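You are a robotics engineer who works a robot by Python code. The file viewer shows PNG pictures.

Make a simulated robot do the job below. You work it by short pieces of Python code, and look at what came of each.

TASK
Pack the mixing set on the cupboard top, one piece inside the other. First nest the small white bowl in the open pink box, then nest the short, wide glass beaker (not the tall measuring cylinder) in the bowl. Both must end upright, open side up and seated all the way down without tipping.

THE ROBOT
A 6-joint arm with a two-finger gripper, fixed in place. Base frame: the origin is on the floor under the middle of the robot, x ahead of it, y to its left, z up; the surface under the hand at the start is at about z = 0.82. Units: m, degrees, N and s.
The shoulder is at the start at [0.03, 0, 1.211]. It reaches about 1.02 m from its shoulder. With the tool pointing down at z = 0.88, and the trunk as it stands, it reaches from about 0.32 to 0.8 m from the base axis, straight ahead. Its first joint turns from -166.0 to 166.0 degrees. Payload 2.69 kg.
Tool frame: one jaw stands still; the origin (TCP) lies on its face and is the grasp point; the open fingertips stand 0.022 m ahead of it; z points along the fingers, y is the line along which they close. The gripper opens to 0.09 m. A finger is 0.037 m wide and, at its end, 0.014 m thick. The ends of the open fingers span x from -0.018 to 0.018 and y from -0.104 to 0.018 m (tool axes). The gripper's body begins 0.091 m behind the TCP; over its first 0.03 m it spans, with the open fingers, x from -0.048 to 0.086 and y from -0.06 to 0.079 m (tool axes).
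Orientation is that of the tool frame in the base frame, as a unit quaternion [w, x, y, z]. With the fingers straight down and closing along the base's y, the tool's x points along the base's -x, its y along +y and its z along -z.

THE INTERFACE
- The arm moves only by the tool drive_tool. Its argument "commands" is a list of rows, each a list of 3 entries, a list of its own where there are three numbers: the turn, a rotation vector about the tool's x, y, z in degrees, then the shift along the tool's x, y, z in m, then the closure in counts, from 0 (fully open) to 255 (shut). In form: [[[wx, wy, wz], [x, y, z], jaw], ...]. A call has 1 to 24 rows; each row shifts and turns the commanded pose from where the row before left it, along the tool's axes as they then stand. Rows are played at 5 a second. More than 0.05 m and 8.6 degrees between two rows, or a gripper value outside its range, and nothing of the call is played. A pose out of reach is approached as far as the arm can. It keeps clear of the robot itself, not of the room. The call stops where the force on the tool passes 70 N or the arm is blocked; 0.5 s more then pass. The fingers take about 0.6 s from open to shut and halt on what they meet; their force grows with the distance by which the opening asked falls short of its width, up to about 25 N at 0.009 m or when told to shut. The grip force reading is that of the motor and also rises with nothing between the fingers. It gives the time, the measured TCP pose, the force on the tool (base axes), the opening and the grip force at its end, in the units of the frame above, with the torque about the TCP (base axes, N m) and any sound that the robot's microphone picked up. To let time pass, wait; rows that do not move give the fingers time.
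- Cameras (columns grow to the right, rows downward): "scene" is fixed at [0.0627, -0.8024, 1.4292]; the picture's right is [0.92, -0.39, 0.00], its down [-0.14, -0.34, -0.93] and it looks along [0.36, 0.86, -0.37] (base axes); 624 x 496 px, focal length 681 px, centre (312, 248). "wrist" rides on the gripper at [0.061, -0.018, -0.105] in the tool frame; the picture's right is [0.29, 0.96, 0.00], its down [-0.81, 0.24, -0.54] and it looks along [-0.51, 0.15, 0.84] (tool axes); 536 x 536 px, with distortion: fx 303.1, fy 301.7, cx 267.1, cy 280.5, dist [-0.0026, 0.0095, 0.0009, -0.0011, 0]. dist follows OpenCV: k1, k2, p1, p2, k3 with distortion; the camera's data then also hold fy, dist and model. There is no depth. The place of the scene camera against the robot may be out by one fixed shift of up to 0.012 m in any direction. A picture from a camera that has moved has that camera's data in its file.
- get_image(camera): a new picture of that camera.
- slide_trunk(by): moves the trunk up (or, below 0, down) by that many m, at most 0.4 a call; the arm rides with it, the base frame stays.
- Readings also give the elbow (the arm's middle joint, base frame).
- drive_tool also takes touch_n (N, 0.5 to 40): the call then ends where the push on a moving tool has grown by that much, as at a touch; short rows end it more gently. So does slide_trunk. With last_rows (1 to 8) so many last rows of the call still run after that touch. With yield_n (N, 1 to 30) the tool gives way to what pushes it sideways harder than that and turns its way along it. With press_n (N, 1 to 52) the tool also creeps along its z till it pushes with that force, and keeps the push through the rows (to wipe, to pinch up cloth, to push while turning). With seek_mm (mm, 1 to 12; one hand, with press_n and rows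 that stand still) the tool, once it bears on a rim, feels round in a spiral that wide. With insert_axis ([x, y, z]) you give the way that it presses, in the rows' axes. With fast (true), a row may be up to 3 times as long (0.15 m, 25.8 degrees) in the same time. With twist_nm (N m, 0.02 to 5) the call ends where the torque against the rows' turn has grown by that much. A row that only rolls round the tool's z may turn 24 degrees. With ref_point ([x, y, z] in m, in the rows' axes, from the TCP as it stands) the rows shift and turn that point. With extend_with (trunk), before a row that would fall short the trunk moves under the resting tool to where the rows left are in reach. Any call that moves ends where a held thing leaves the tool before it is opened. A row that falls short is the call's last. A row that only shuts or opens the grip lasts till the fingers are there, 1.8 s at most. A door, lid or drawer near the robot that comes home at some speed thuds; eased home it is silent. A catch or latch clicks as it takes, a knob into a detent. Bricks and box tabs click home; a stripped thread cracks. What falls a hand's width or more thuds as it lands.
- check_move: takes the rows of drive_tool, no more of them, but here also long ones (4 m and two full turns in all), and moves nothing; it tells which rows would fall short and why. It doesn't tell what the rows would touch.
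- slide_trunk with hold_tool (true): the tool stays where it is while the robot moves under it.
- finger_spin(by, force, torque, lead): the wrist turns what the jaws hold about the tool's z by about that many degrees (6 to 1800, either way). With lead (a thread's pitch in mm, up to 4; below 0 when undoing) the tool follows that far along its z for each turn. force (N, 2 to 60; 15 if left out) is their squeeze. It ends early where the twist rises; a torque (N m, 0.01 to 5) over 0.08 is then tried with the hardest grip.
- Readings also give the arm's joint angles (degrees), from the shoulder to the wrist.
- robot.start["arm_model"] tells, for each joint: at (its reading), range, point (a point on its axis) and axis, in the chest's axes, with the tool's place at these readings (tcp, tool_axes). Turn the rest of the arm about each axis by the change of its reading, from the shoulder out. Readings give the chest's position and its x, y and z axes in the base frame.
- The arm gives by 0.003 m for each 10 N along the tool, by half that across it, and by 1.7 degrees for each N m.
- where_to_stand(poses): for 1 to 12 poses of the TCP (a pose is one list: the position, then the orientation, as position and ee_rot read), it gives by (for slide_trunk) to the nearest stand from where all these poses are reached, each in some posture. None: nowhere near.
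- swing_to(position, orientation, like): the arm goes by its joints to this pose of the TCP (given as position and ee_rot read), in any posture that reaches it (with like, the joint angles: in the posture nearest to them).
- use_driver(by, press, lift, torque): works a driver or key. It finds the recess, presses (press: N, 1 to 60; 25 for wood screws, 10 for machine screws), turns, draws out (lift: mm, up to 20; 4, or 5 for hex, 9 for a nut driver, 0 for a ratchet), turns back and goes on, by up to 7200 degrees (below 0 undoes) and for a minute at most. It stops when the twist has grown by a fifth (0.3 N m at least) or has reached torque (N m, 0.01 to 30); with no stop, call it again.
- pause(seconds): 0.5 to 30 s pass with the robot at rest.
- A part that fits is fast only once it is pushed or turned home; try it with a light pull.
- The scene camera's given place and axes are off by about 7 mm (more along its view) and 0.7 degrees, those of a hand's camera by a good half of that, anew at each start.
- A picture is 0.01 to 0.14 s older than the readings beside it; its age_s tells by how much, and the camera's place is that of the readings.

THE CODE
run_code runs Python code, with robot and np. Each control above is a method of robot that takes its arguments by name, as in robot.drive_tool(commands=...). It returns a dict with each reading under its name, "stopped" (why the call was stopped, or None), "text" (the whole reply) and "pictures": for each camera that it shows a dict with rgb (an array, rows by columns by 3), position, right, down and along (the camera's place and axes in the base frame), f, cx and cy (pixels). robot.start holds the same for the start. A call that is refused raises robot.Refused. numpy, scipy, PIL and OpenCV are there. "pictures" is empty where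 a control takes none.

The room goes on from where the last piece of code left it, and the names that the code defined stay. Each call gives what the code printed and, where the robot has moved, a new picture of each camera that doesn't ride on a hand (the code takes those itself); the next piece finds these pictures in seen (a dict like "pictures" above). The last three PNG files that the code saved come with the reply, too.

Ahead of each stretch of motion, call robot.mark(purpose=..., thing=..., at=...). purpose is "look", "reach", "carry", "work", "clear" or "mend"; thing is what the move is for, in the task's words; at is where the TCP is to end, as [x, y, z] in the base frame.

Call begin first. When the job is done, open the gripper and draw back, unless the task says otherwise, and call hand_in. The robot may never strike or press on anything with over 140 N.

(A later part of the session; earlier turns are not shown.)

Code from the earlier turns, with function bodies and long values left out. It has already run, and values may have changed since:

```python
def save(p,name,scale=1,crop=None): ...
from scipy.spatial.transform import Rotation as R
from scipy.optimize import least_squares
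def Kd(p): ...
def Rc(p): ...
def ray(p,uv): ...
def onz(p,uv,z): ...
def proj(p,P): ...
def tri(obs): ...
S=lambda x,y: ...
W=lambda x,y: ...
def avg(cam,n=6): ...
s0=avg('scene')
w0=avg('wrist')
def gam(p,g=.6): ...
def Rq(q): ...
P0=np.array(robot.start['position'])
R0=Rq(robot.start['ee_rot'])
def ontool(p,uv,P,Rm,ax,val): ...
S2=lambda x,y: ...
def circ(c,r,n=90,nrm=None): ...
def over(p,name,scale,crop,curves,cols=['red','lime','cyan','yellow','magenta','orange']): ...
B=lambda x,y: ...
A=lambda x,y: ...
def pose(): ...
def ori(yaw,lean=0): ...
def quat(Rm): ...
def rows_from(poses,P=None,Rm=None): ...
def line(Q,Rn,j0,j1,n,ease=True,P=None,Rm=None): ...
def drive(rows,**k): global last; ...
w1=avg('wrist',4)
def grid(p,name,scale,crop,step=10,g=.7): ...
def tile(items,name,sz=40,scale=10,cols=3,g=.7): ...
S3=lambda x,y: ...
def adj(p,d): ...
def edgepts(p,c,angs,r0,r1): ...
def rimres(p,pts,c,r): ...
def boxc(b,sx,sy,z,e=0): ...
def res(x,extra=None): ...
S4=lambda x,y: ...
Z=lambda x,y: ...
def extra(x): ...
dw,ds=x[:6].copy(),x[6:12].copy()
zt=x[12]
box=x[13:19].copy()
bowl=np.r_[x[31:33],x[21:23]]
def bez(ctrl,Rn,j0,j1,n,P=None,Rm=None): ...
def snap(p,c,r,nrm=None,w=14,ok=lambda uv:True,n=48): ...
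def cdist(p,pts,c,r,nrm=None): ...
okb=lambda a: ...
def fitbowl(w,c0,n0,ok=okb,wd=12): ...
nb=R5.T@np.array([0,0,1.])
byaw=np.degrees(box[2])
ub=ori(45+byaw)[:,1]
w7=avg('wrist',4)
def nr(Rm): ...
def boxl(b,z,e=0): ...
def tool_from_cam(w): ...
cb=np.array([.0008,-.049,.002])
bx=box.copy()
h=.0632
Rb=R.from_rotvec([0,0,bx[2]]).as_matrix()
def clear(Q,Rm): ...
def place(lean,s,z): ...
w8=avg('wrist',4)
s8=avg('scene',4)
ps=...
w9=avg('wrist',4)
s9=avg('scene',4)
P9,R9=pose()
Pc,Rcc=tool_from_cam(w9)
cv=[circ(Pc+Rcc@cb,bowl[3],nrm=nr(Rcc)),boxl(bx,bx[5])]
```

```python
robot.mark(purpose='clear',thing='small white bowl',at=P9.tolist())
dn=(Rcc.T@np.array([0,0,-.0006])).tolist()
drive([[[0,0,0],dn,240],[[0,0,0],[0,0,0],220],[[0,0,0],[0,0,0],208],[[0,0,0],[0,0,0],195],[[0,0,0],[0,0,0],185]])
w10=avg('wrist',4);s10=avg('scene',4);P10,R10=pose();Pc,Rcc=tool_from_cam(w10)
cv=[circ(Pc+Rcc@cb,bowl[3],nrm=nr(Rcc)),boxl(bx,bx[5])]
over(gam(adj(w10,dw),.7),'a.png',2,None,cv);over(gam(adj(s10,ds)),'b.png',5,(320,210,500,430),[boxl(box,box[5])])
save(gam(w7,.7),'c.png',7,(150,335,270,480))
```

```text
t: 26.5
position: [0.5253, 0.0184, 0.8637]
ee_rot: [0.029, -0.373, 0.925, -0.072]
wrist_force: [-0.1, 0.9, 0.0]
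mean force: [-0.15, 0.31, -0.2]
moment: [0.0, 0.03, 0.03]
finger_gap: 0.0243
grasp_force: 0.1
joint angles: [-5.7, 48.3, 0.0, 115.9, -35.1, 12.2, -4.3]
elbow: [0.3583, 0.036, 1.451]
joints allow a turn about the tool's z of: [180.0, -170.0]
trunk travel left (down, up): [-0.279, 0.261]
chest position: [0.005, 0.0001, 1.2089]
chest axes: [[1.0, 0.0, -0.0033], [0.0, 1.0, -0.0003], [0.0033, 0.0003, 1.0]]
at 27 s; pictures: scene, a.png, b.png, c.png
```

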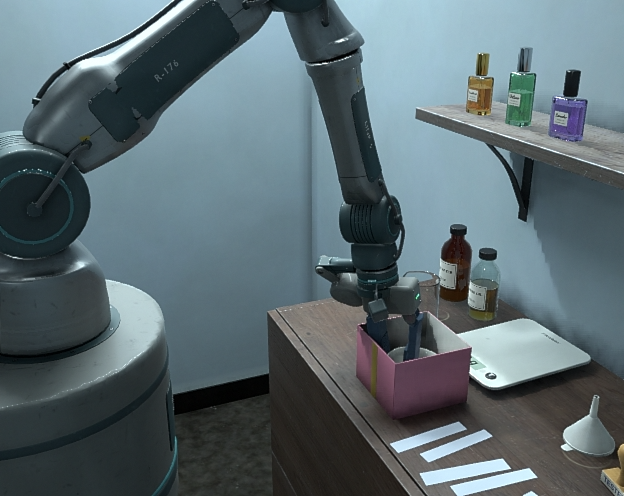

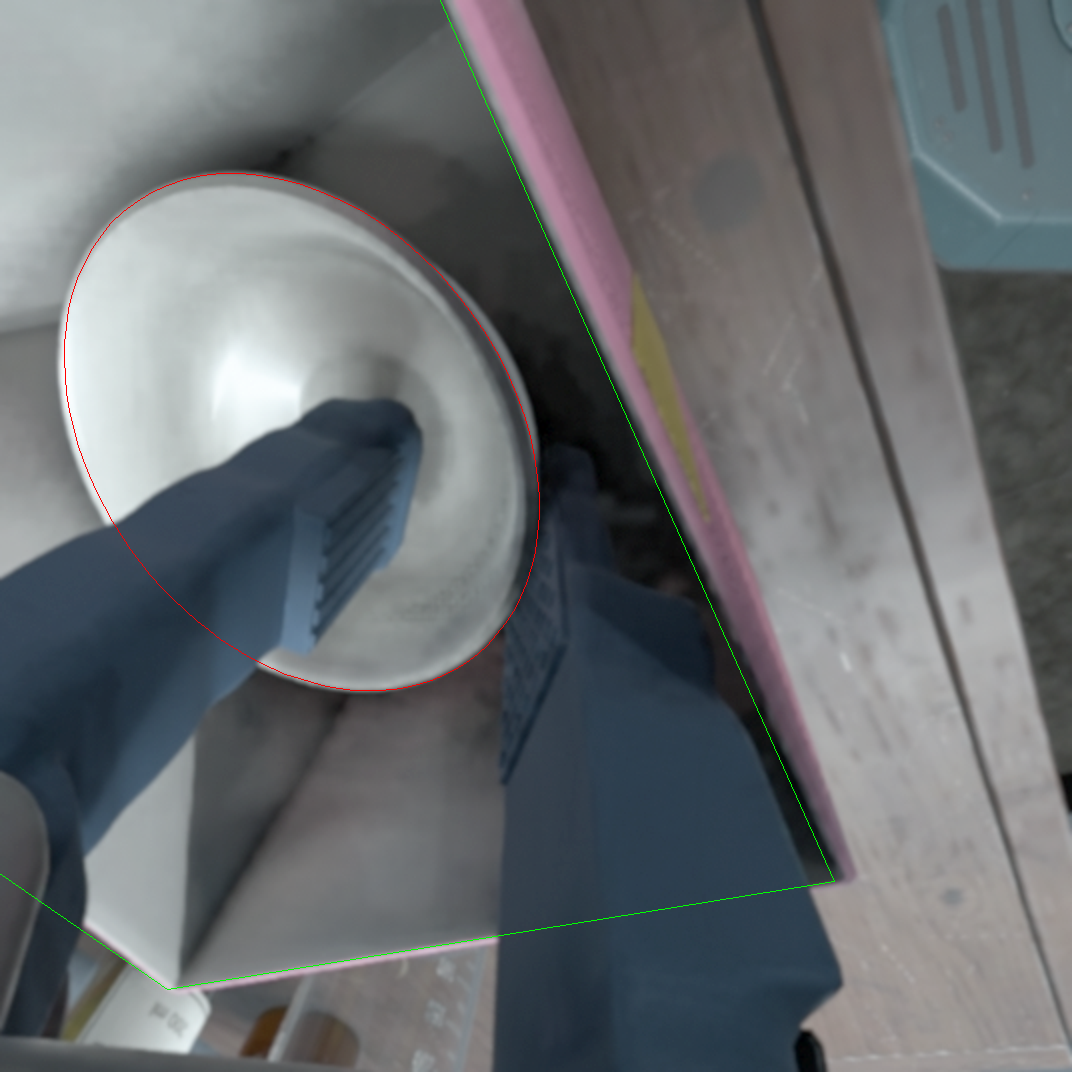

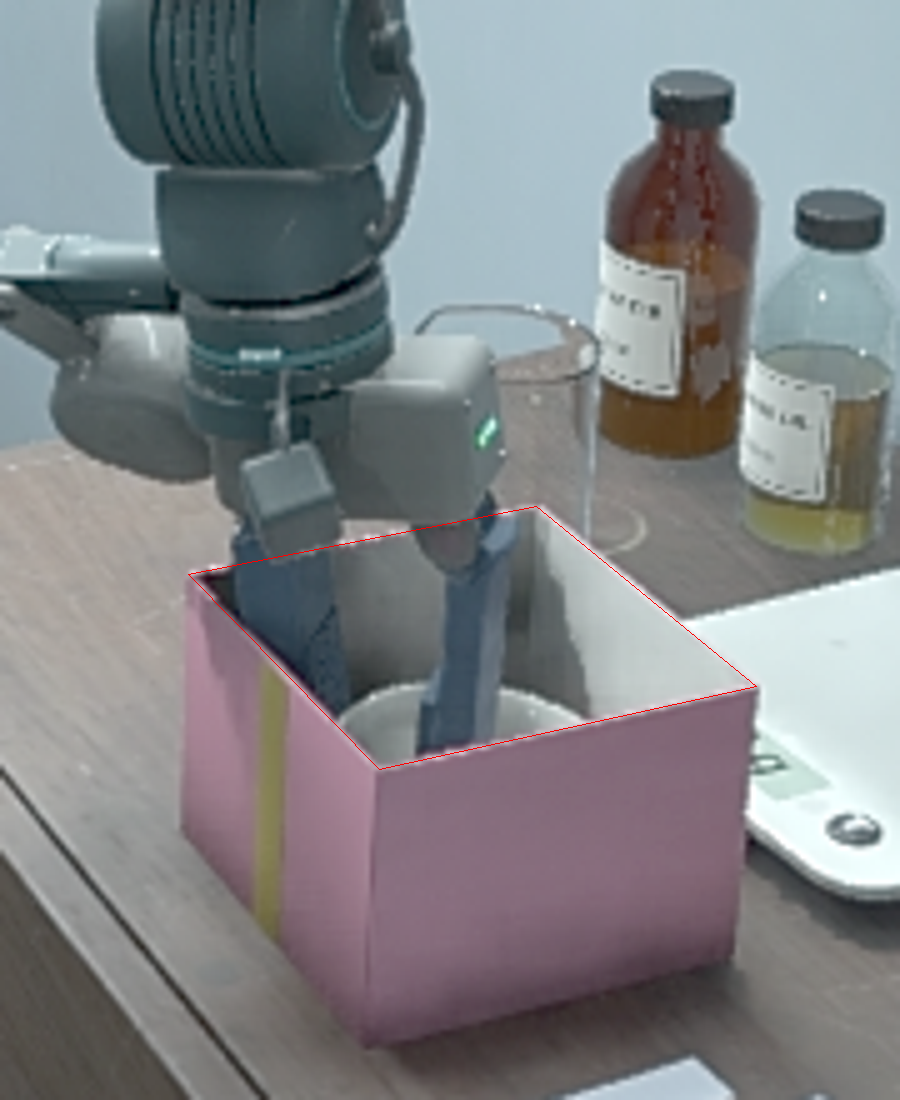

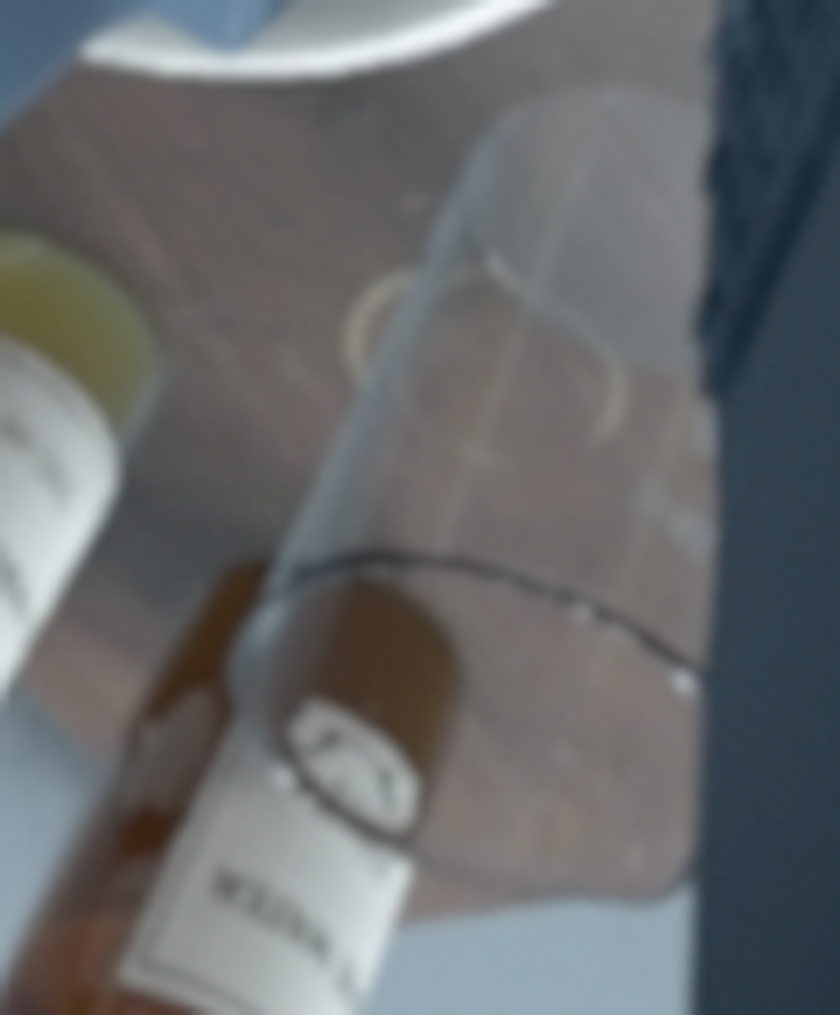

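```python
C7=lambda x,y:(150+x/7-.5,335+y/7-.5);CS=lambda x,y:(385+x/10-.5,255+y/10-.5)
k7=[C7(*q) for q in [(300,577),(370,558),(450,562),(530,585),(640,635),(698,675),(290,755),(330,805),(390,843),(470,877),(243,660)]]
ks=[CS(*q) for q in [(180,245),(205,280),(270,302),(400,314),(480,307),(535,280),(548,250),(520,207),(460,177),(380,163)]]
sa=adj(s0,ds);a7=adj(w7,dw)
o=least_squares(lambda c:np.r_[cdist(a7,k7,c[:3],c[3]),2*cdist(sa,ks,c[:3],c[3])],[.65,.15,.92,.034],x_scale=.01);bk=o.x;print(bk,o.fun.round(1))
sp=onz(a7,C7(668,893),bk[2]);sp2=onz(sa,CS(232,166),bk[2]);print('spout',sp-bk[:3],sp2-bk[:3])
for n,a,b in [('oil cap',W(175,968),S(912,203)),('shelf',None,None)]:
    if a: print(n,tri([(a7,a),(sa,b)]))
print('brown bottle front foot',onz(sa,S(780,405),zt),'oil front foot',onz(sa,S(890,480),zt))
a0=adj(w0,dw)
for z in (1.15,1.2,1.22,1.25): print(z,onz(a0,W(280,968),z),onz(sa,(416,108),z),onz(sa,(623,172),z))
cv=[circ(bk[:3],bk[3]),circ([bk[0],bk[1],zt],.033)]
over(gam(a7,.7),'a.png',7,(150,335,270,480),cv);over(gam(adj(w1,dw),.7),'b.png',6,(0,110,120,250),cv);over(sa,'c.png',10,(385,255,465,335),cv)
```

```text
[0.6812 0.1793 0.9151 0.035 ] [-0.8 -0.4  0.4  1.2  0.8 -0.2  0.9 -0.2 -0.2 -0.5 -0.7  0.4 -1.4 -0.5
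  0.2 -0.5 -0.   0.8  0.4 -0.3 -0.1]
spout [-0.0058  0.0376  0.    ] [-0.0056  0.038   0.    ]
oil cap (array([0.8107, 0.1573, 0.9565]), [0.002, 0.002])
brown bottle front foot [0.8011 0.2347 0.8203] oil front foot [0.8033 0.1441 0.8203]
1.15 [0.8634 0.0696 1.15  ] [0.8982 0.5829 1.15  ] [ 0.9018 -0.0407  1.15  ]
1.2 [0.7451 0.078  1.2   ] [0.7493 0.339  1.2   ] [ 0.7523 -0.1756  1.2   ]
1.22 [0.6977 0.0813 1.22  ] [0.6897 0.2414 1.22  ] [ 0.6925 -0.2296  1.22  ]
1.25 [0.6267 0.0863 1.25  ] [0.6003 0.0951 1.25  ] [ 0.6027 -0.3105  1.25  ]
at 27 s; pictures: a.png, b.png, c.png
```

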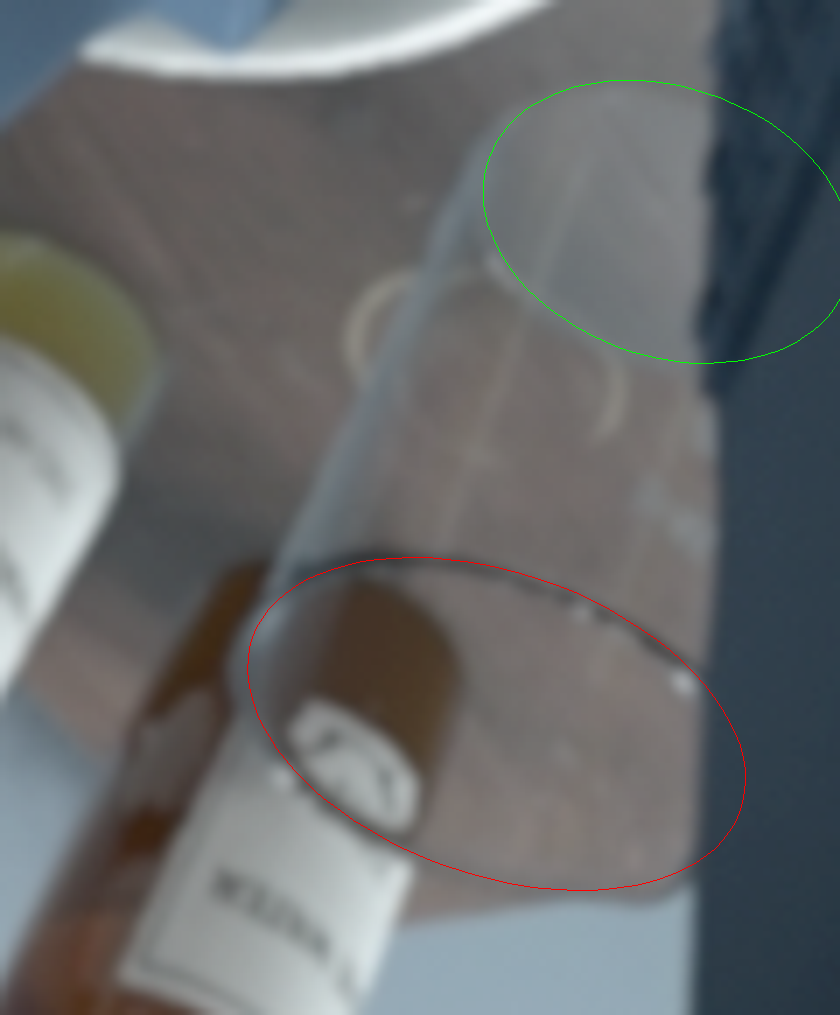

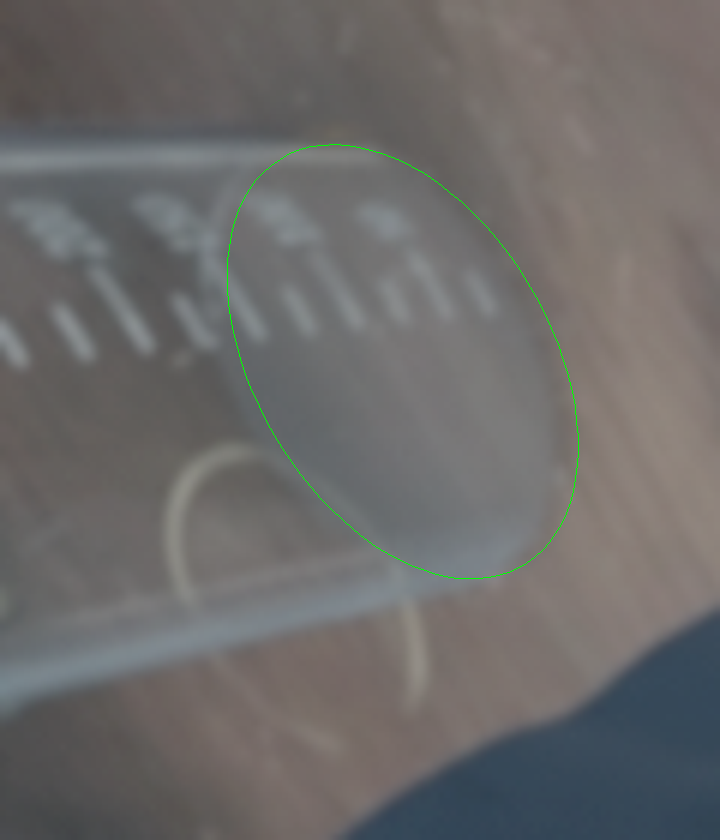

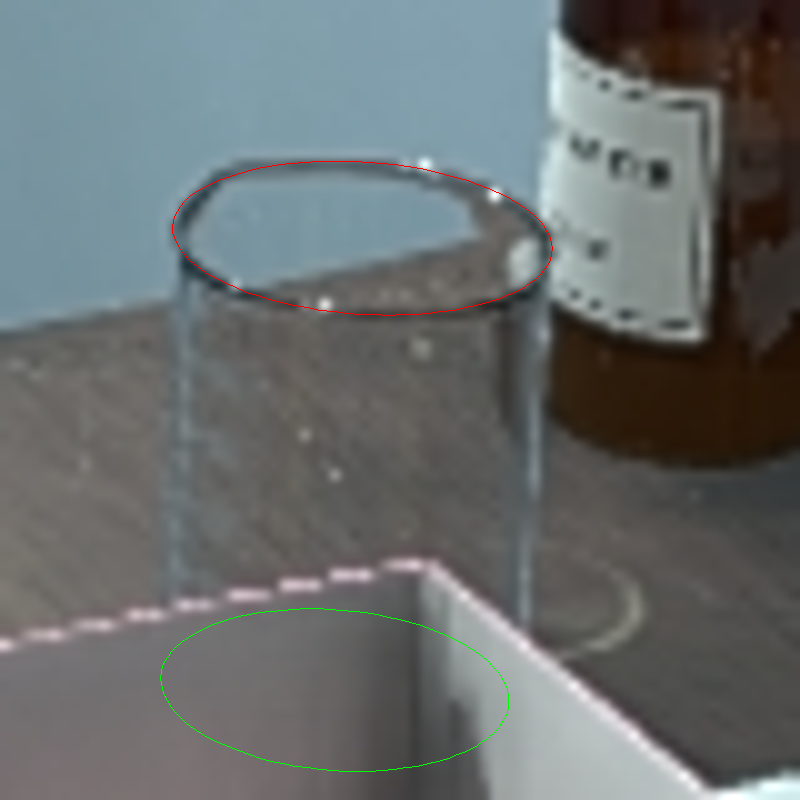

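```python
Pm=np.array([.5270,.0198,.8632]);Rm=R10
piv=np.array([0,.018,-.058]);PV=Pm+Rm@piv
Rv=ori(45+byaw,0);rv=R.from_matrix(Rm.T@Rv).as_rotvec()
ps=[]
for f,dz,j in [(.15,.001,185),(.4,.003,180),(.7,.007,178),(.92,.015,175),(1,.028,175),(1,.046,170),(1,.066,160),(1,.085,145),(1,.099,130),(1,.107,115)]:
    Rn=Rm@R.from_rotvec(rv*f).as_matrix();ps.append((PV+[0,0,dz]-Rn@piv,Rn,j))
robot.mark(purpose='clear',thing='small white bowl',at=ps[-1][0].tolist())
drive(rows_from(ps,Pm,Rm))
w11=avg('wrist',4);s11=avg('scene',4);P11,R11=pose();Pc,Rcc=tool_from_cam(w11);print(Pc,ps[-1][0])
cv=[circ(np.r_[bx[:2],.865]-.005*ub,bowl[3]),boxl(bx,bx[5])]
over(gam(adj(w11,dw),.9),'a.png',2,None,cv+[circ(bk[:3],bk[3])]);over(gam(adj(s11,ds)),'b.png',5,(320,210,500,430),cv)
```

```text
t: 28.9
position: [0.5207, 0.0281, 0.9675]
ee_rot: [0.0, -0.374, 0.927, 0.0]
wrist_force: [0.6, 0.2, 1.1]
moment: [0.0, -0.03, 0.02]
finger_gap: 0.0493
grasp_force: 0.1
joint angles: [-3.2, 36.1, 0.0, 114.8, 0.0, 29.0, -40.8]
elbow: [0.3018, 0.0133, 1.5139]
joints allow a turn about the tool's z of: [210.0, -130.0]
trunk travel left (down, up): [-0.279, 0.261]
chest position: [0.0047, -0.0001, 1.2089]
chest axes: [[1.0, 0.0, -0.003], [0.0, 1.0, -0.0001], [0.003, 0.0001, 1.0]]
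[0.521  0.028  0.9662] [0.5209 0.0261 0.9667]
at 29 s; pictures: scene, a.png, b.png
```

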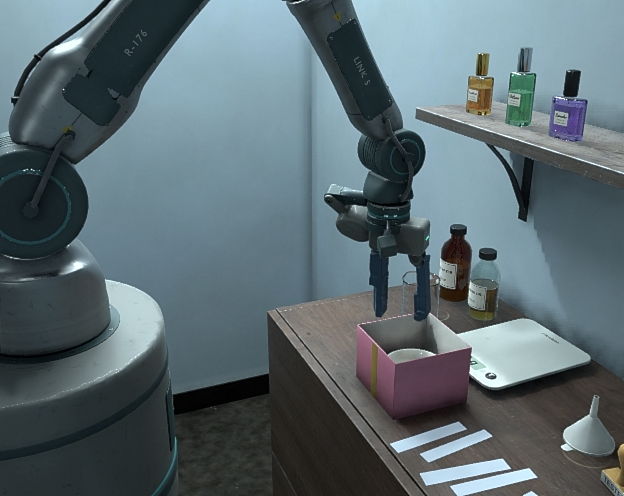

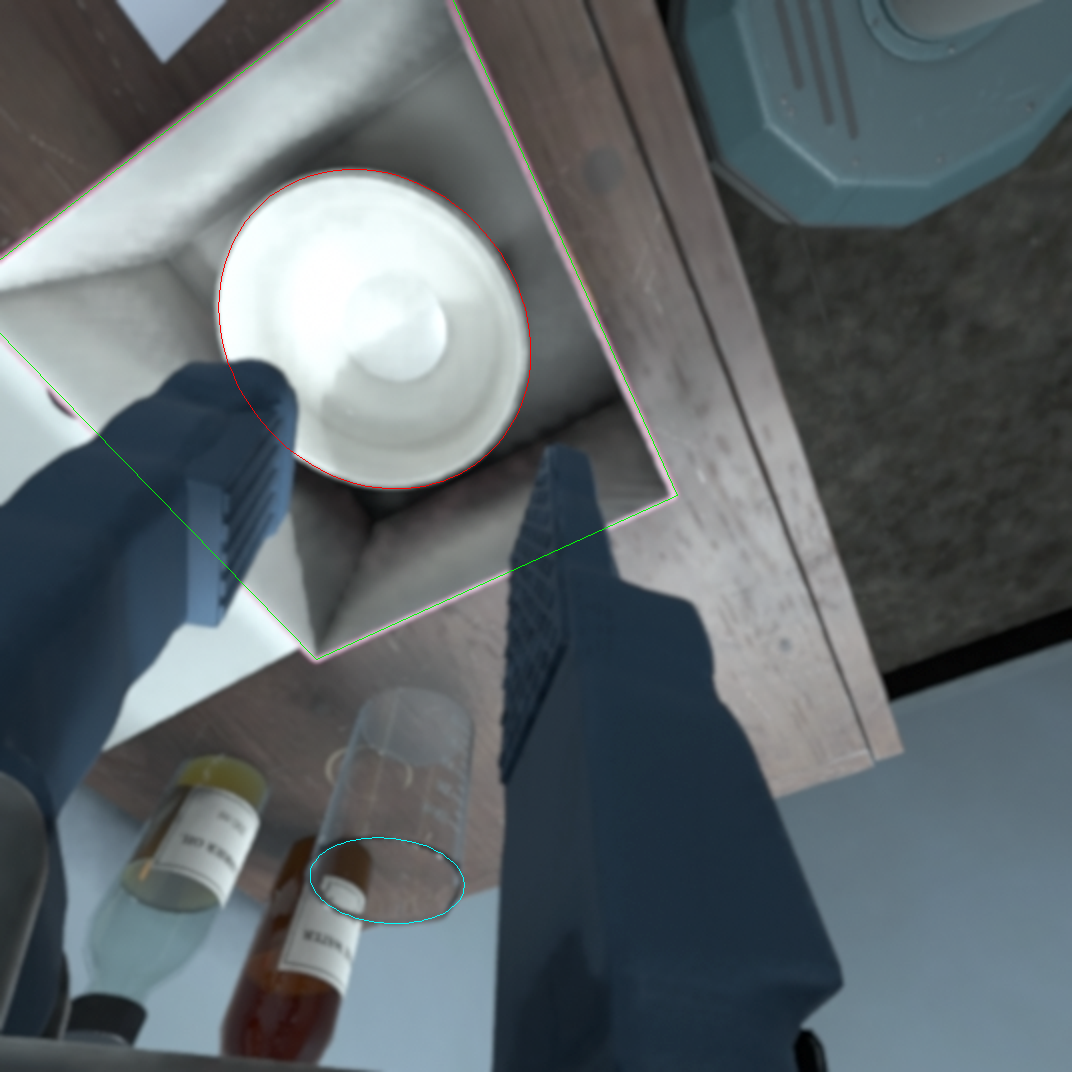

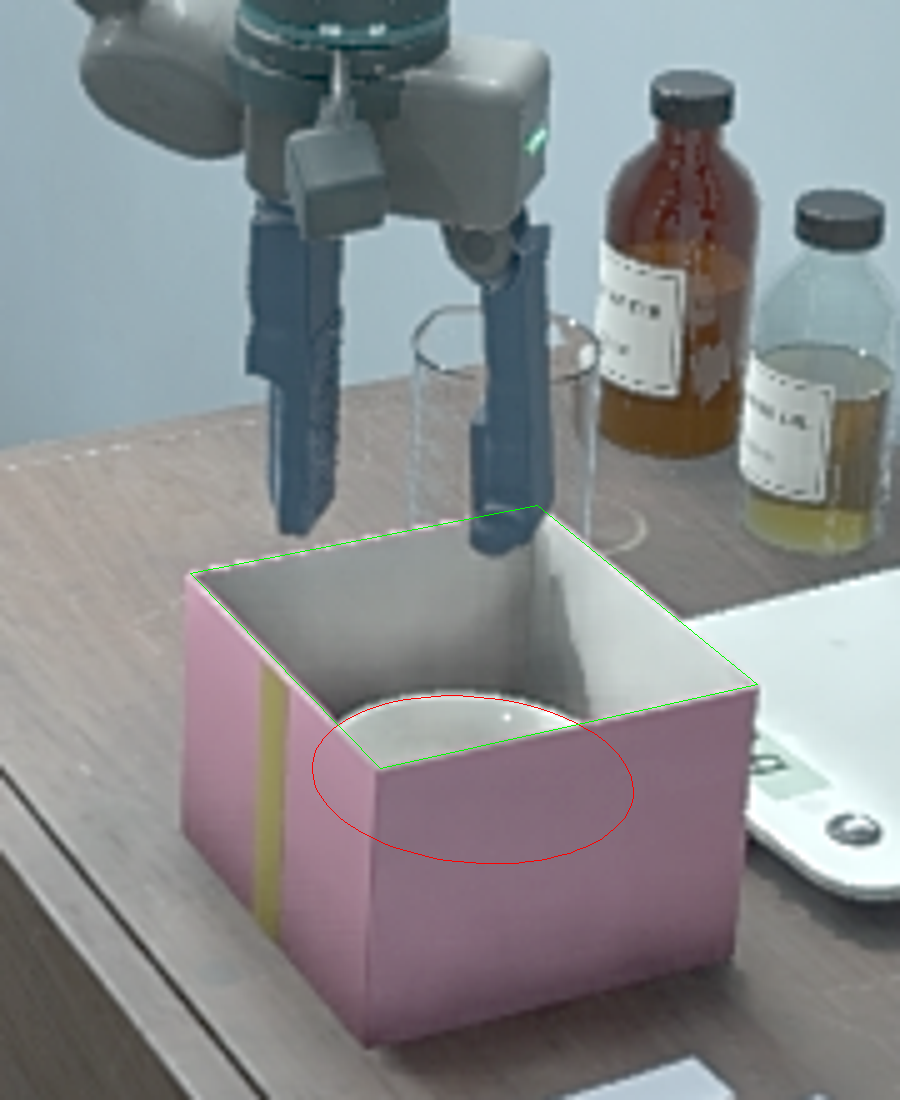

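```python
pB,er=fitbowl(w11,np.r_[bx[:2],.865]-.005*ub,[0,0],ok=lambda a:not(a[1]>172 and a[0]<155),wd=6);print('bowl',pB,er)
a11=adj(w11,dw)
print('corners',onz(a11,W(676,496),bx[5]),onz(a11,W(317,660),bx[5]),boxc(bx,-1,1,0),boxc(bx,1,1,0))
# shelf front top edge: intersection of the two viewing planes
n1=np.cross(ray(a0,W(70,945)),ray(a0,W(490,998)));n2=np.cross(ray(sa,(416,107.7)),ray(sa,(623,171.5)))
for y in (0,.2): print('shelf',y,np.linalg.solve([n1,n2,[0,1,0]],[n1@a0['position'],n2@sa['position'],y]))
for xy,xx in [((22,350),.016),((40,485),-.016),((24,612),-.016)]: print(ontool(a0,W(*xy),P0,R0,0,xx))
for xy,xx in [((297,410),.016),((290,505),-.016),((228,492),.016),((222,620),-.016)]: print('gap.049',ontool(a11,W(*xy),Pc,Rcc,0,xx))
over(gam(a11,1),'a.png',6,(100,75,275,255),[circ(pB[:3],bowl[3],nrm=pB[3:]),circ(pB[:3]-[0,0,.036],.02)])
over(gam(adj(s11,ds)),'b.png',5,(310,80,490,280),[circ(Pc+[0,0,.238],.05),circ(Pc+[0,0,.238],.07)])
over(gam(a11,.7),'c.png',7,(140,335,260,480),[circ(bk[:3],bk[3]),circ([bk[0],bk[1],zt+.002],.034)])
```

```text
bowl [ 0.5589 -0.0101  0.8619 -0.0387 -0.0193] 0.7888858103083953
corners [0.4905 0.0581 0.9175] [0.6187 0.056  0.9175] [0.4901 0.0583 0.    ] [0.6186 0.0558 0.    ]
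shelf 0 [0.7212 0.     1.2106]
shelf 0.2 [0.7358 0.2    1.2053]
[ 0.016  -0.0881 -0.0054]
[-0.016  -0.0961  0.0055]
[-0.016  -0.0766 -0.0292]
gap.049 [ 0.016  -0.0484  0.0011]
gap.049 [-0.016  -0.0535  0.0209]
gap.049 [ 0.016  -0.0468 -0.0321]
gap.049 [-0.016  -0.051  -0.0219]
at 29 s; pictures: a.png, b.png, c.png
```

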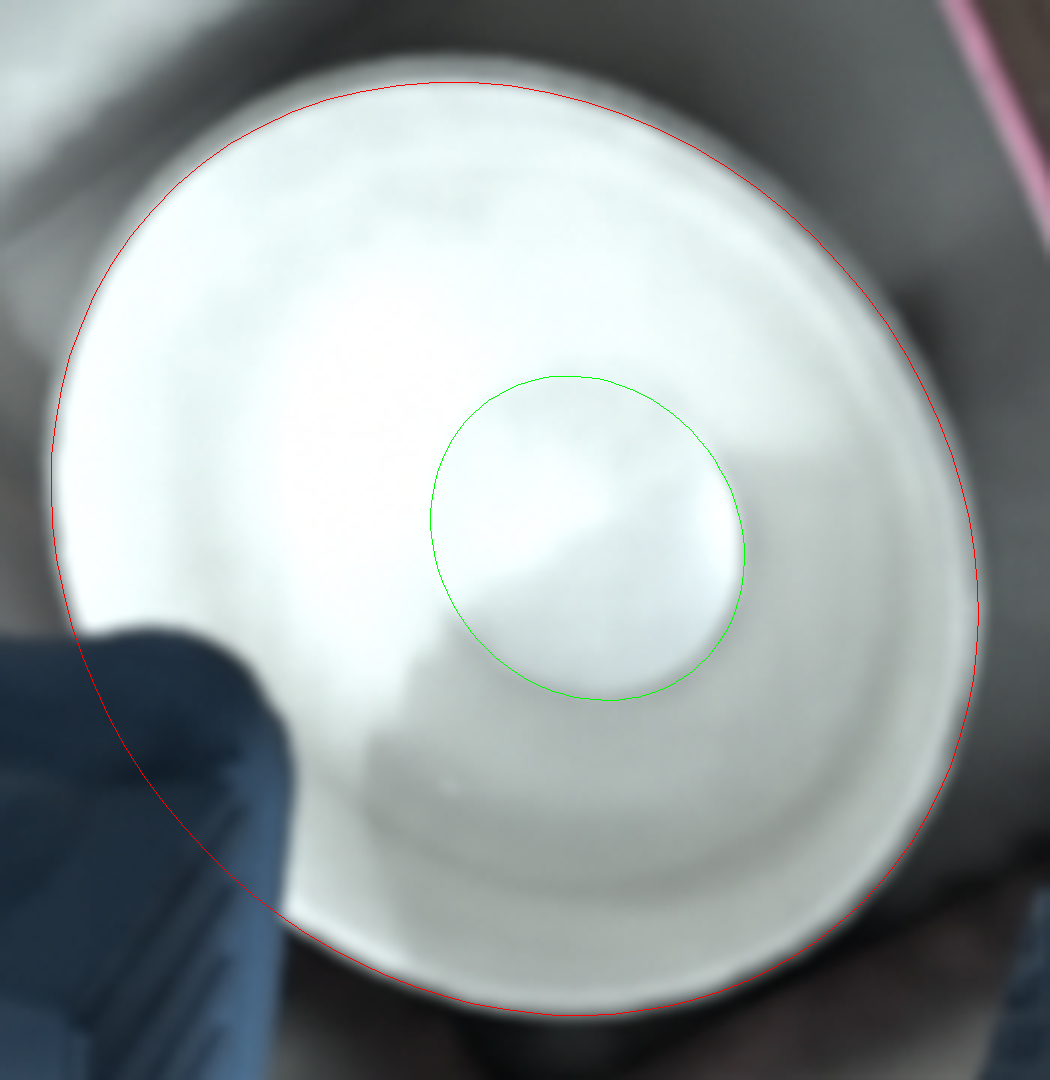

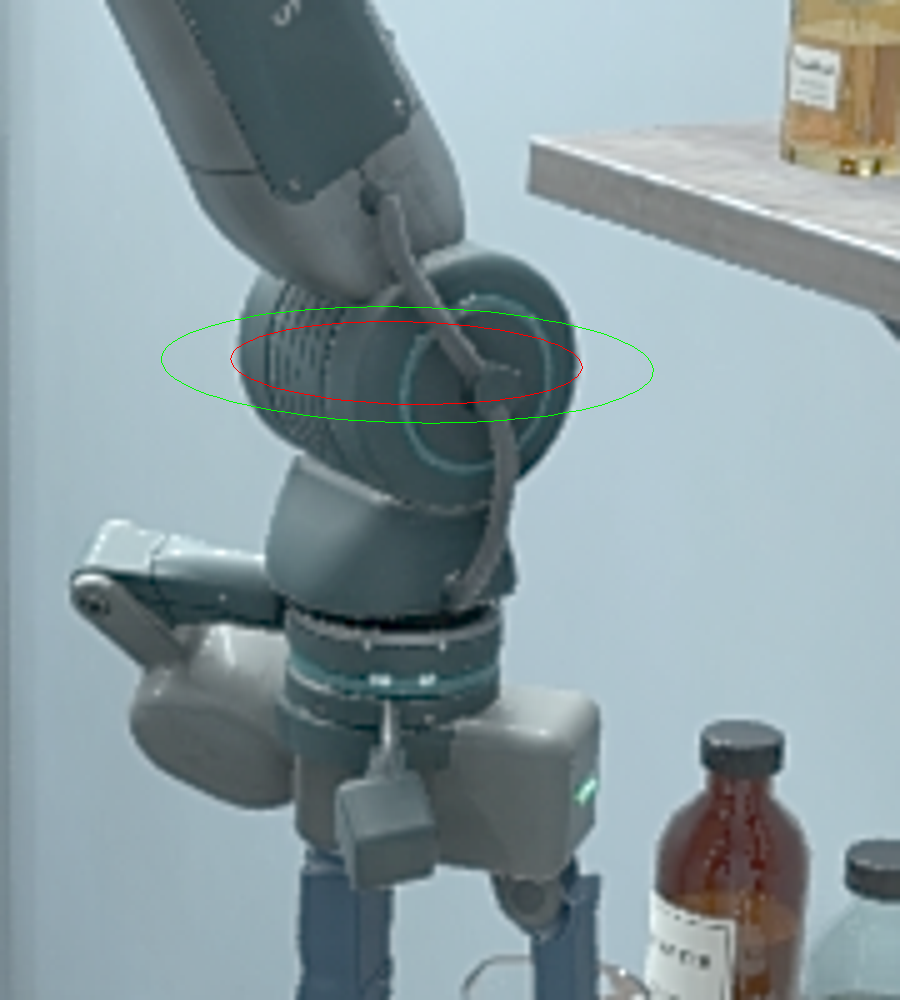

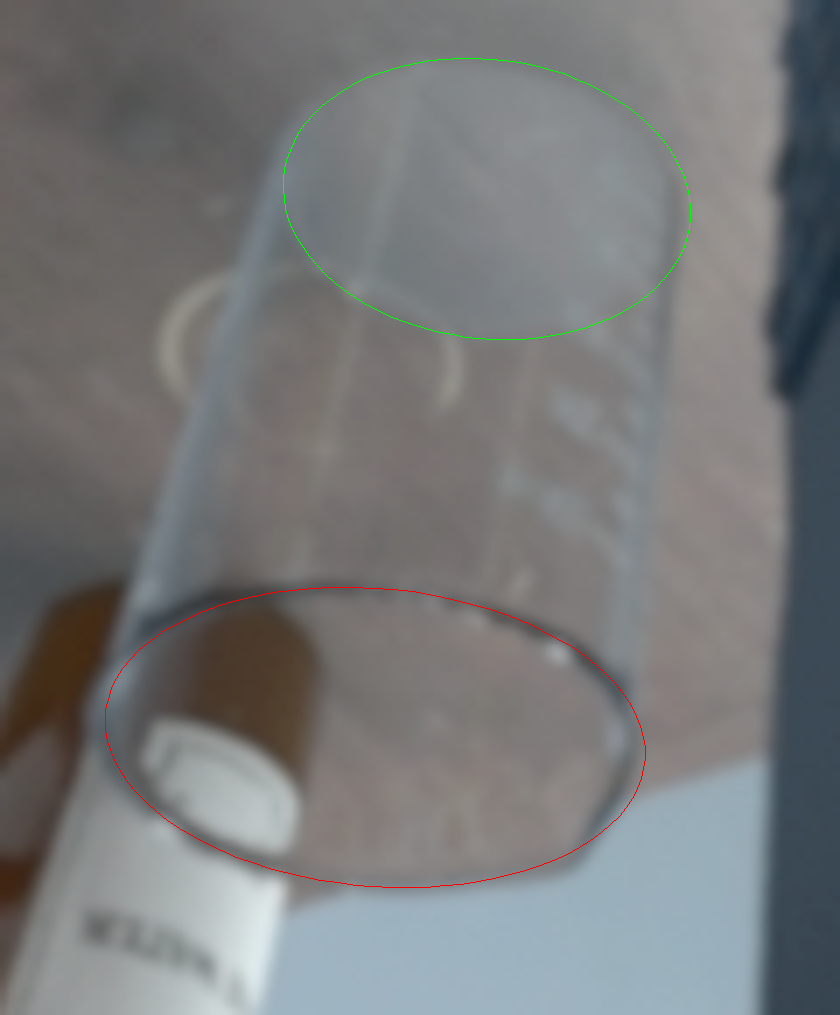

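```python
C11=lambda x,y:(100+x/6-.5,75+y/6-.5)
e11=[C11(*q) for q in [(450,51),(300,85),(600,78),(750,170),(160,195),(75,340),(47,480),(65,610),(300,925),(430,992),(580,1019),(750,982),(890,878),(970,720),(982,580)]]
o=least_squares(lambda c:cdist(a11,e11,c[:3],bowl[3],c[3:]),pB,x_scale=.01);print(o.x,o.fun.round(1))
o=least_squares(lambda c:cdist(a11,e11,c[:3],bowl[3]),pB[:3],x_scale=.01);print(o.x,o.fun.round(1));pB=o.x
Pm=(P11+Pc)/2
pre=np.r_[bk[:2],.957]+ub*.044
ps=bez([Pm+[.02,.03,.025],pre+[-.015,-.02,.04],pre],Rv,115,0,11,P=Pm,Rm=R11)
ps=[(Q,Rn,max(0,115-16*(i+1))) for i,(Q,Rn,j) in enumerate(ps)]
rows=rows_from(ps,Pm,R11)
robot.mark(purpose='reach',thing='short, wide glass beaker',at=pre.tolist())
drive(rows)
w12=avg('wrist',4);s12=avg('scene',4);P12,R12=pose();Pc,Rcc=tool_from_cam(w12);print(Pc,pre)
cv=[circ(bk[:3],bk[3]),circ([bk[0],bk[1],zt+.002],.034)]
over(gam(adj(w12,dw),.8),'a.png',2,None,cv);over(gam(adj(s12,ds)),'b.png',6,(340,170,500,340),cv)
```

```text
[ 0.5575 -0.0115  0.8643  0.026  -0.0091] [-1.2 -0.3 -0.7  1.4  1.4  0.7 -0.8 -0.9  0.5  0.2 -0.1  0.1 -0.3 -0.3
  0.1]
[ 0.5574 -0.0112  0.8647] [-1.5 -0.4 -1.   1.2  1.6  1.  -0.5 -0.8  0.2 -0.2 -0.4  0.1 -0.   0.1
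  0.4]
t: 31.6
position: [0.6514, 0.2103, 0.9567]
ee_rot: [-0.001, -0.374, 0.928, -0.002]
wrist_force: [0.5, 0.0, 0.4]
moment: [0.03, 0.0, 0.01]
finger_gap: 0.0887
grasp_force: 0.1
joint angles: [-18.8, 53.2, 0.0, 79.5, -0.2, 47.3, -25.0]
elbow: [0.3618, 0.1122, 1.4198]
joints allow a turn about the tool's z of: [190.0, -140.0]
trunk travel left (down, up): [-0.279, 0.261]
chest position: [0.0041, 0.0007, 1.2094]
chest axes: [[1.0, 0.0, -0.0037], [0.0, 1.0, -0.0012], [0.0037, 0.0012, 1.0]]
[0.6505 0.211  0.9559] [0.6507 0.211  0.957 ]
at 32 s; pictures: scene, a.png, b.png
```

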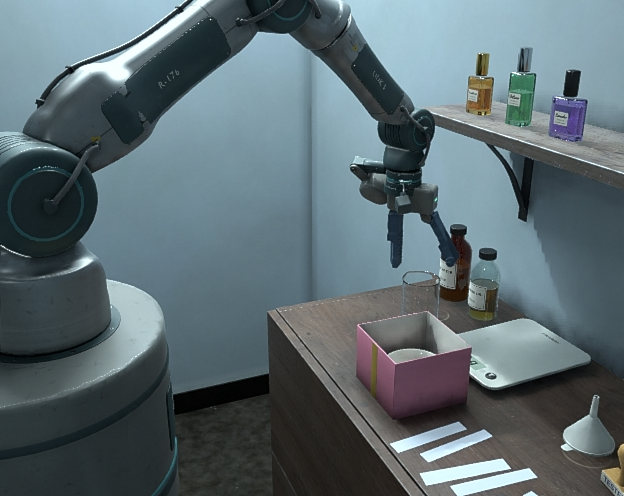

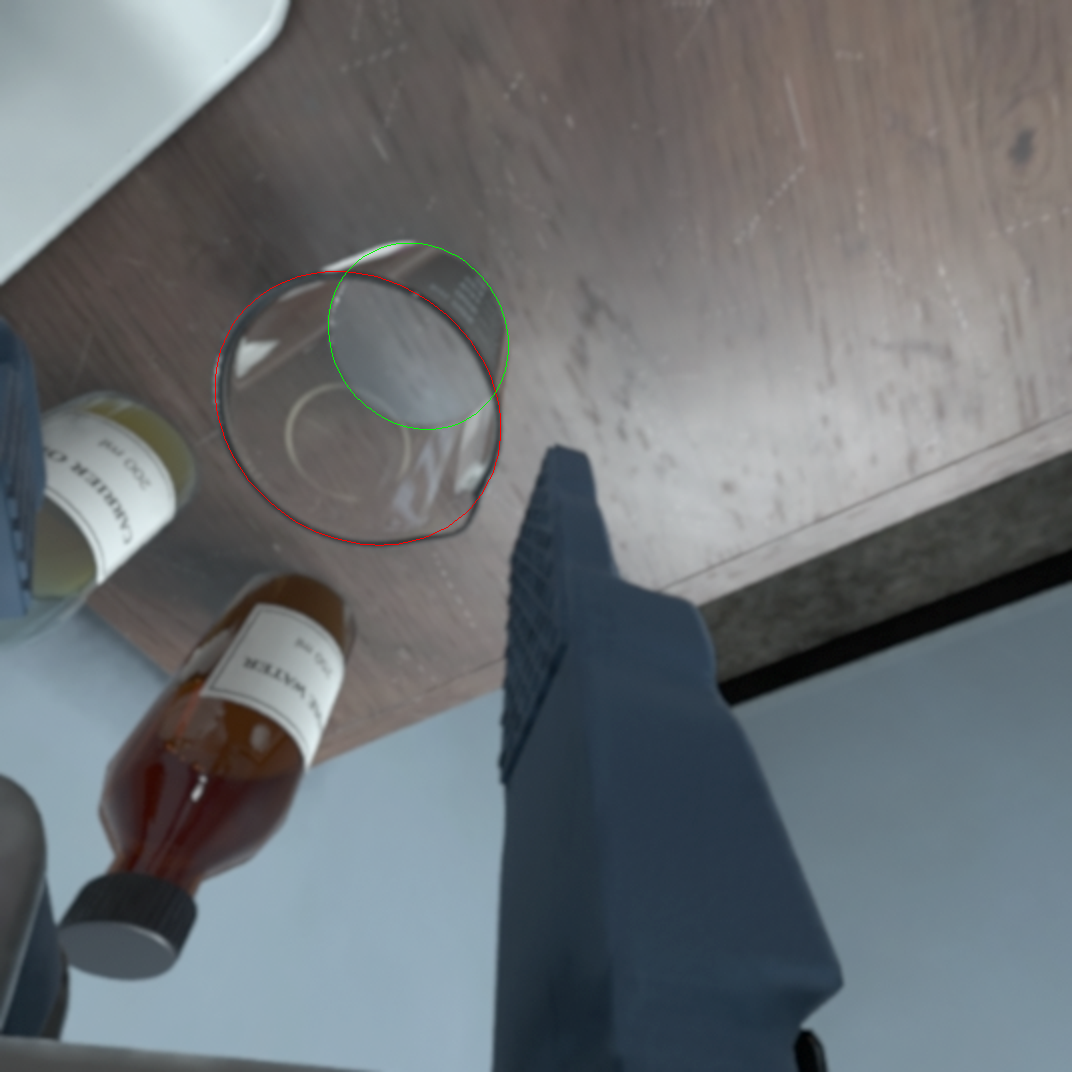

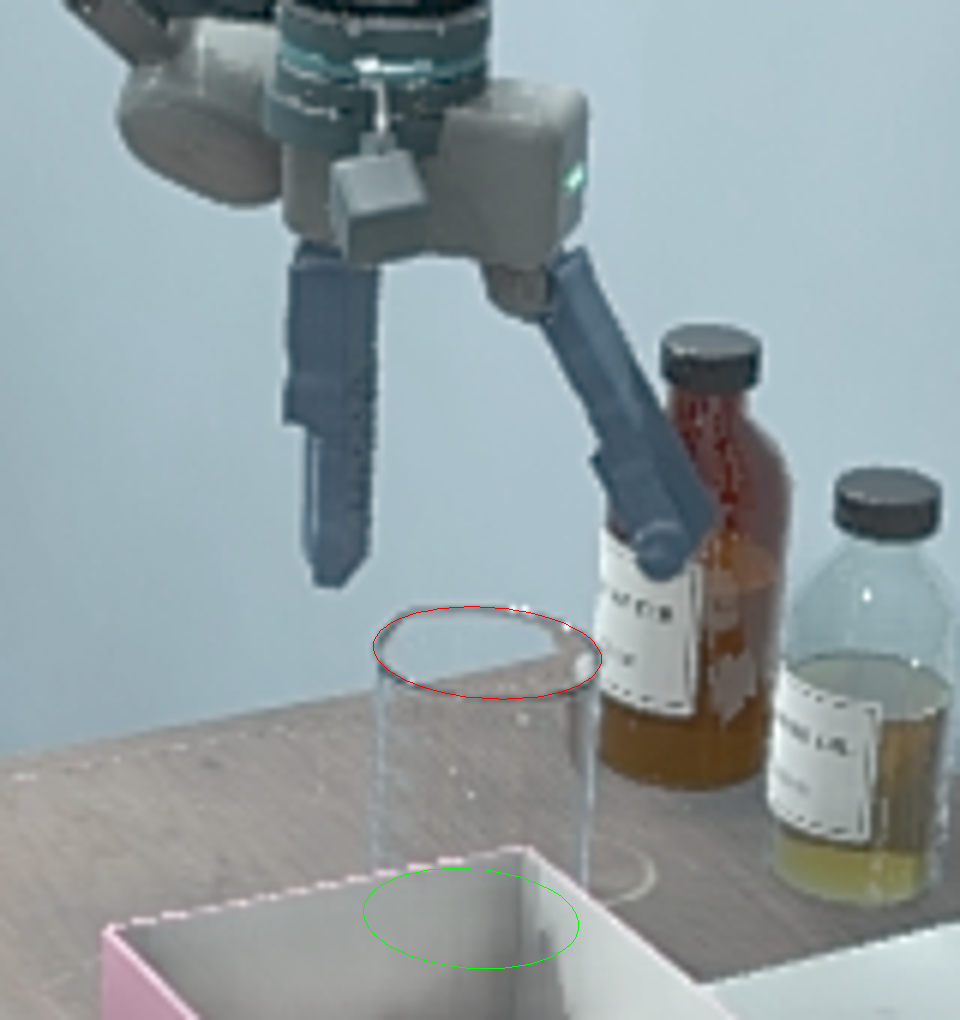

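```python
Pm=(P12+Pc)/2
G=np.r_[bk[:2],bk[2]-.017]+ub*.0378
d=G-Pm;print(d,R12.T@d)
ps=[(Pm+np.r_[d[:2]*f,d[2]*g],Rv,0) for f,g in [(0,.2),(0,.45),(.2,.65),(.65,.85),(1,1)]]
robot.mark(purpose='reach',thing='short, wide glass beaker',at=G.tolist())
drive(rows_from(ps,Pm,R12),touch_n=2)
w13=avg('wrist',4);s13=avg('scene',4);P13,R13=pose();Pc,Rcc=tool_from_cam(w13);print(Pc,G)
over(gam(adj(w13,dw),.8),'a.png',2,None,cv);over(gam(adj(s13,ds)),'b.png',6,(340,170,500,340),cv)
```

```text
[ 0.004  -0.0041 -0.0582] [-0.0002 -0.0056  0.0582]
t: 35.0
position: [0.6555, 0.205, 0.8983]
ee_rot: [-0.001, -0.374, 0.928, -0.002]
wrist_force: [-0.2, 0.7, -0.2]
moment: [-0.03, -0.02, -0.01]
finger_gap: 0.0887
grasp_force: 0.2
joint angles: [-18.2, 59.2, 0.0, 77.4, -0.2, 43.3, -25.5]
elbow: [0.3775, 0.1138, 1.3851]
joints allow a turn about the tool's z of: [190.0, -140.0]
trunk travel left (down, up): [-0.279, 0.261]
chest position: [0.0043, 0.0007, 1.2093]
chest axes: [[1.0, 0.0, -0.0039], [0.0, 1.0, -0.0012], [0.0039, 0.0012, 1.0]]
[0.6557 0.2042 0.8977] [0.655  0.2065 0.8981]
at 35 s; pictures: scene, a.png, b.png
```

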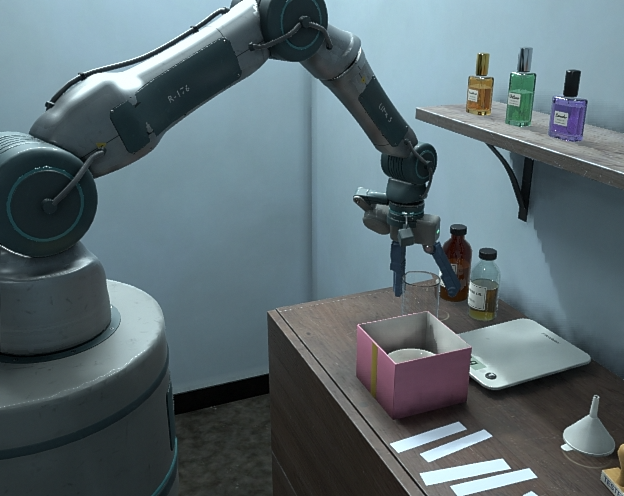

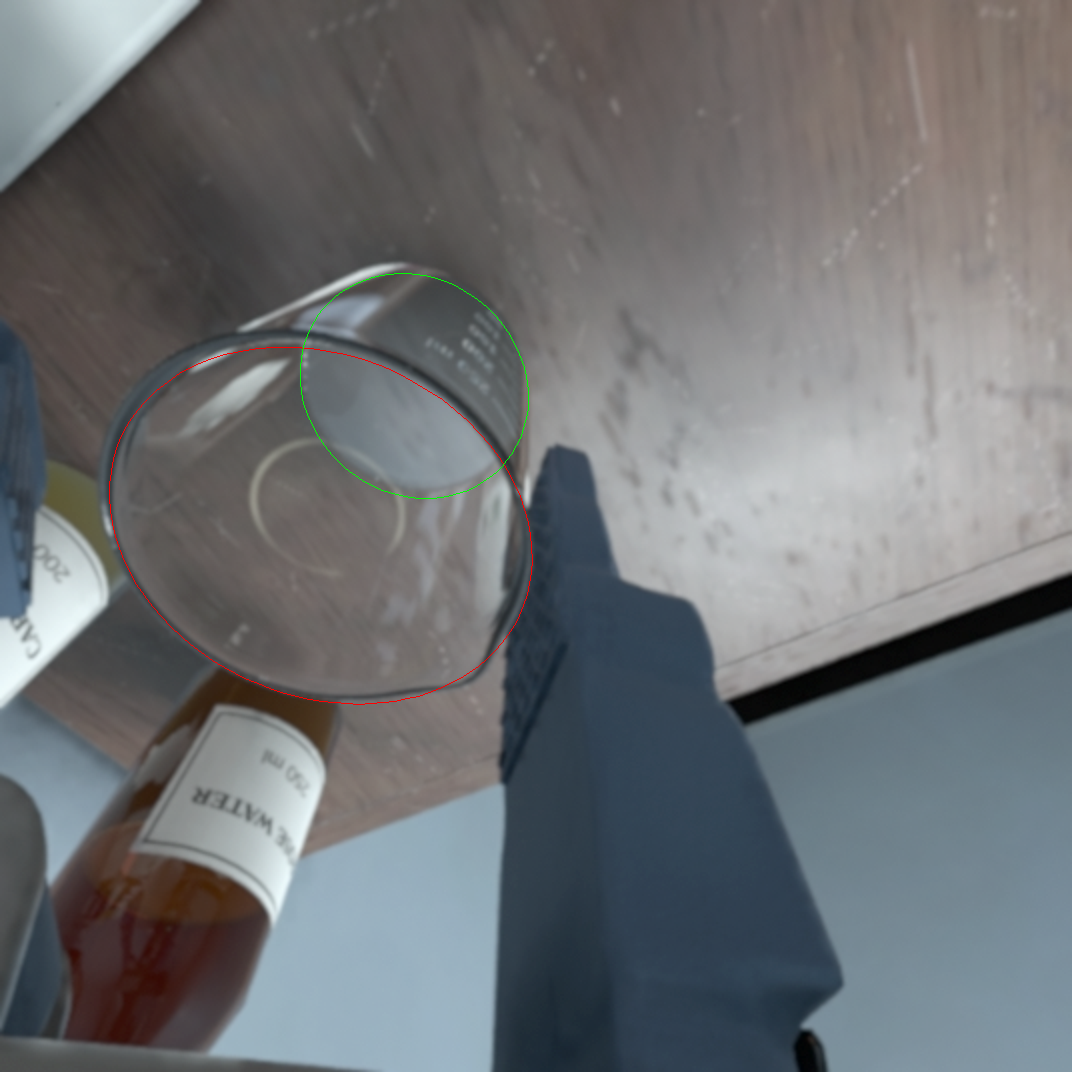

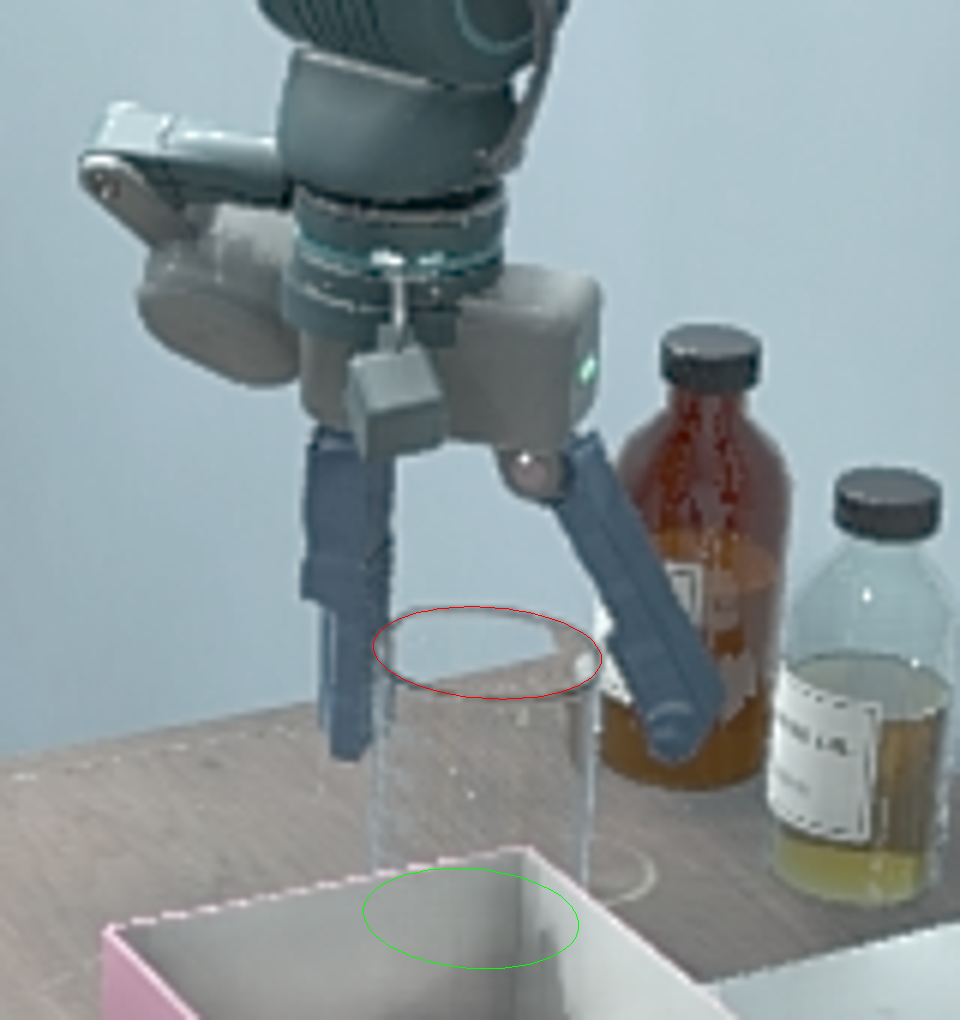

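```python
drive([[[0,0,0],[.001,0,0],15],[[0,0,0],[.0005,0,0],28],[[0,0,0],[0,0,0],40],[[0,0,0],[0,0,0],52],[[0,0,0],[0,0,0],64],[[0,0,0],[0,0,0],64]])
w14=avg('wrist',4);s14=avg('scene',4);P14,R14=pose();Pc,Rcc=tool_from_cam(w14);print(Pc,G)
over(gam(adj(w14,dw),.8),'a.png',2,None,cv);over(gam(adj(s14,ds)),'b.png',6,(340,170,500,340),cv)
```

```text
t: 37.0
position: [0.6549, 0.2031, 0.8969]
ee_rot: [0.001, -0.374, 0.928, -0.003]
wrist_force: [0.5, -0.8, 1.2]
mean force: [0.16, -0.69, 0.79]
moment: [-0.03, -0.11, -0.07]
finger_gap: 0.0777
grasp_force: 24.7
joint angles: [-18.2, 58.9, 0.0, 78.2, -0.4, 42.5, -25.3]
elbow: [0.3805, 0.1177, 1.3839]
joints allow a turn about the tool's z of: [190.0, -140.0]
trunk travel left (down, up): [-0.279, 0.261]
chest position: [0.0042, 0.0005, 1.2094]
chest axes: [[1.0, 0.0, -0.0038], [0.0, 1.0, -0.001], [0.0038, 0.001, 1.0]]
[0.654  0.2045 0.8972] [0.655  0.2065 0.8981]
at 37 s; pictures: scene, a.png, b.png
```

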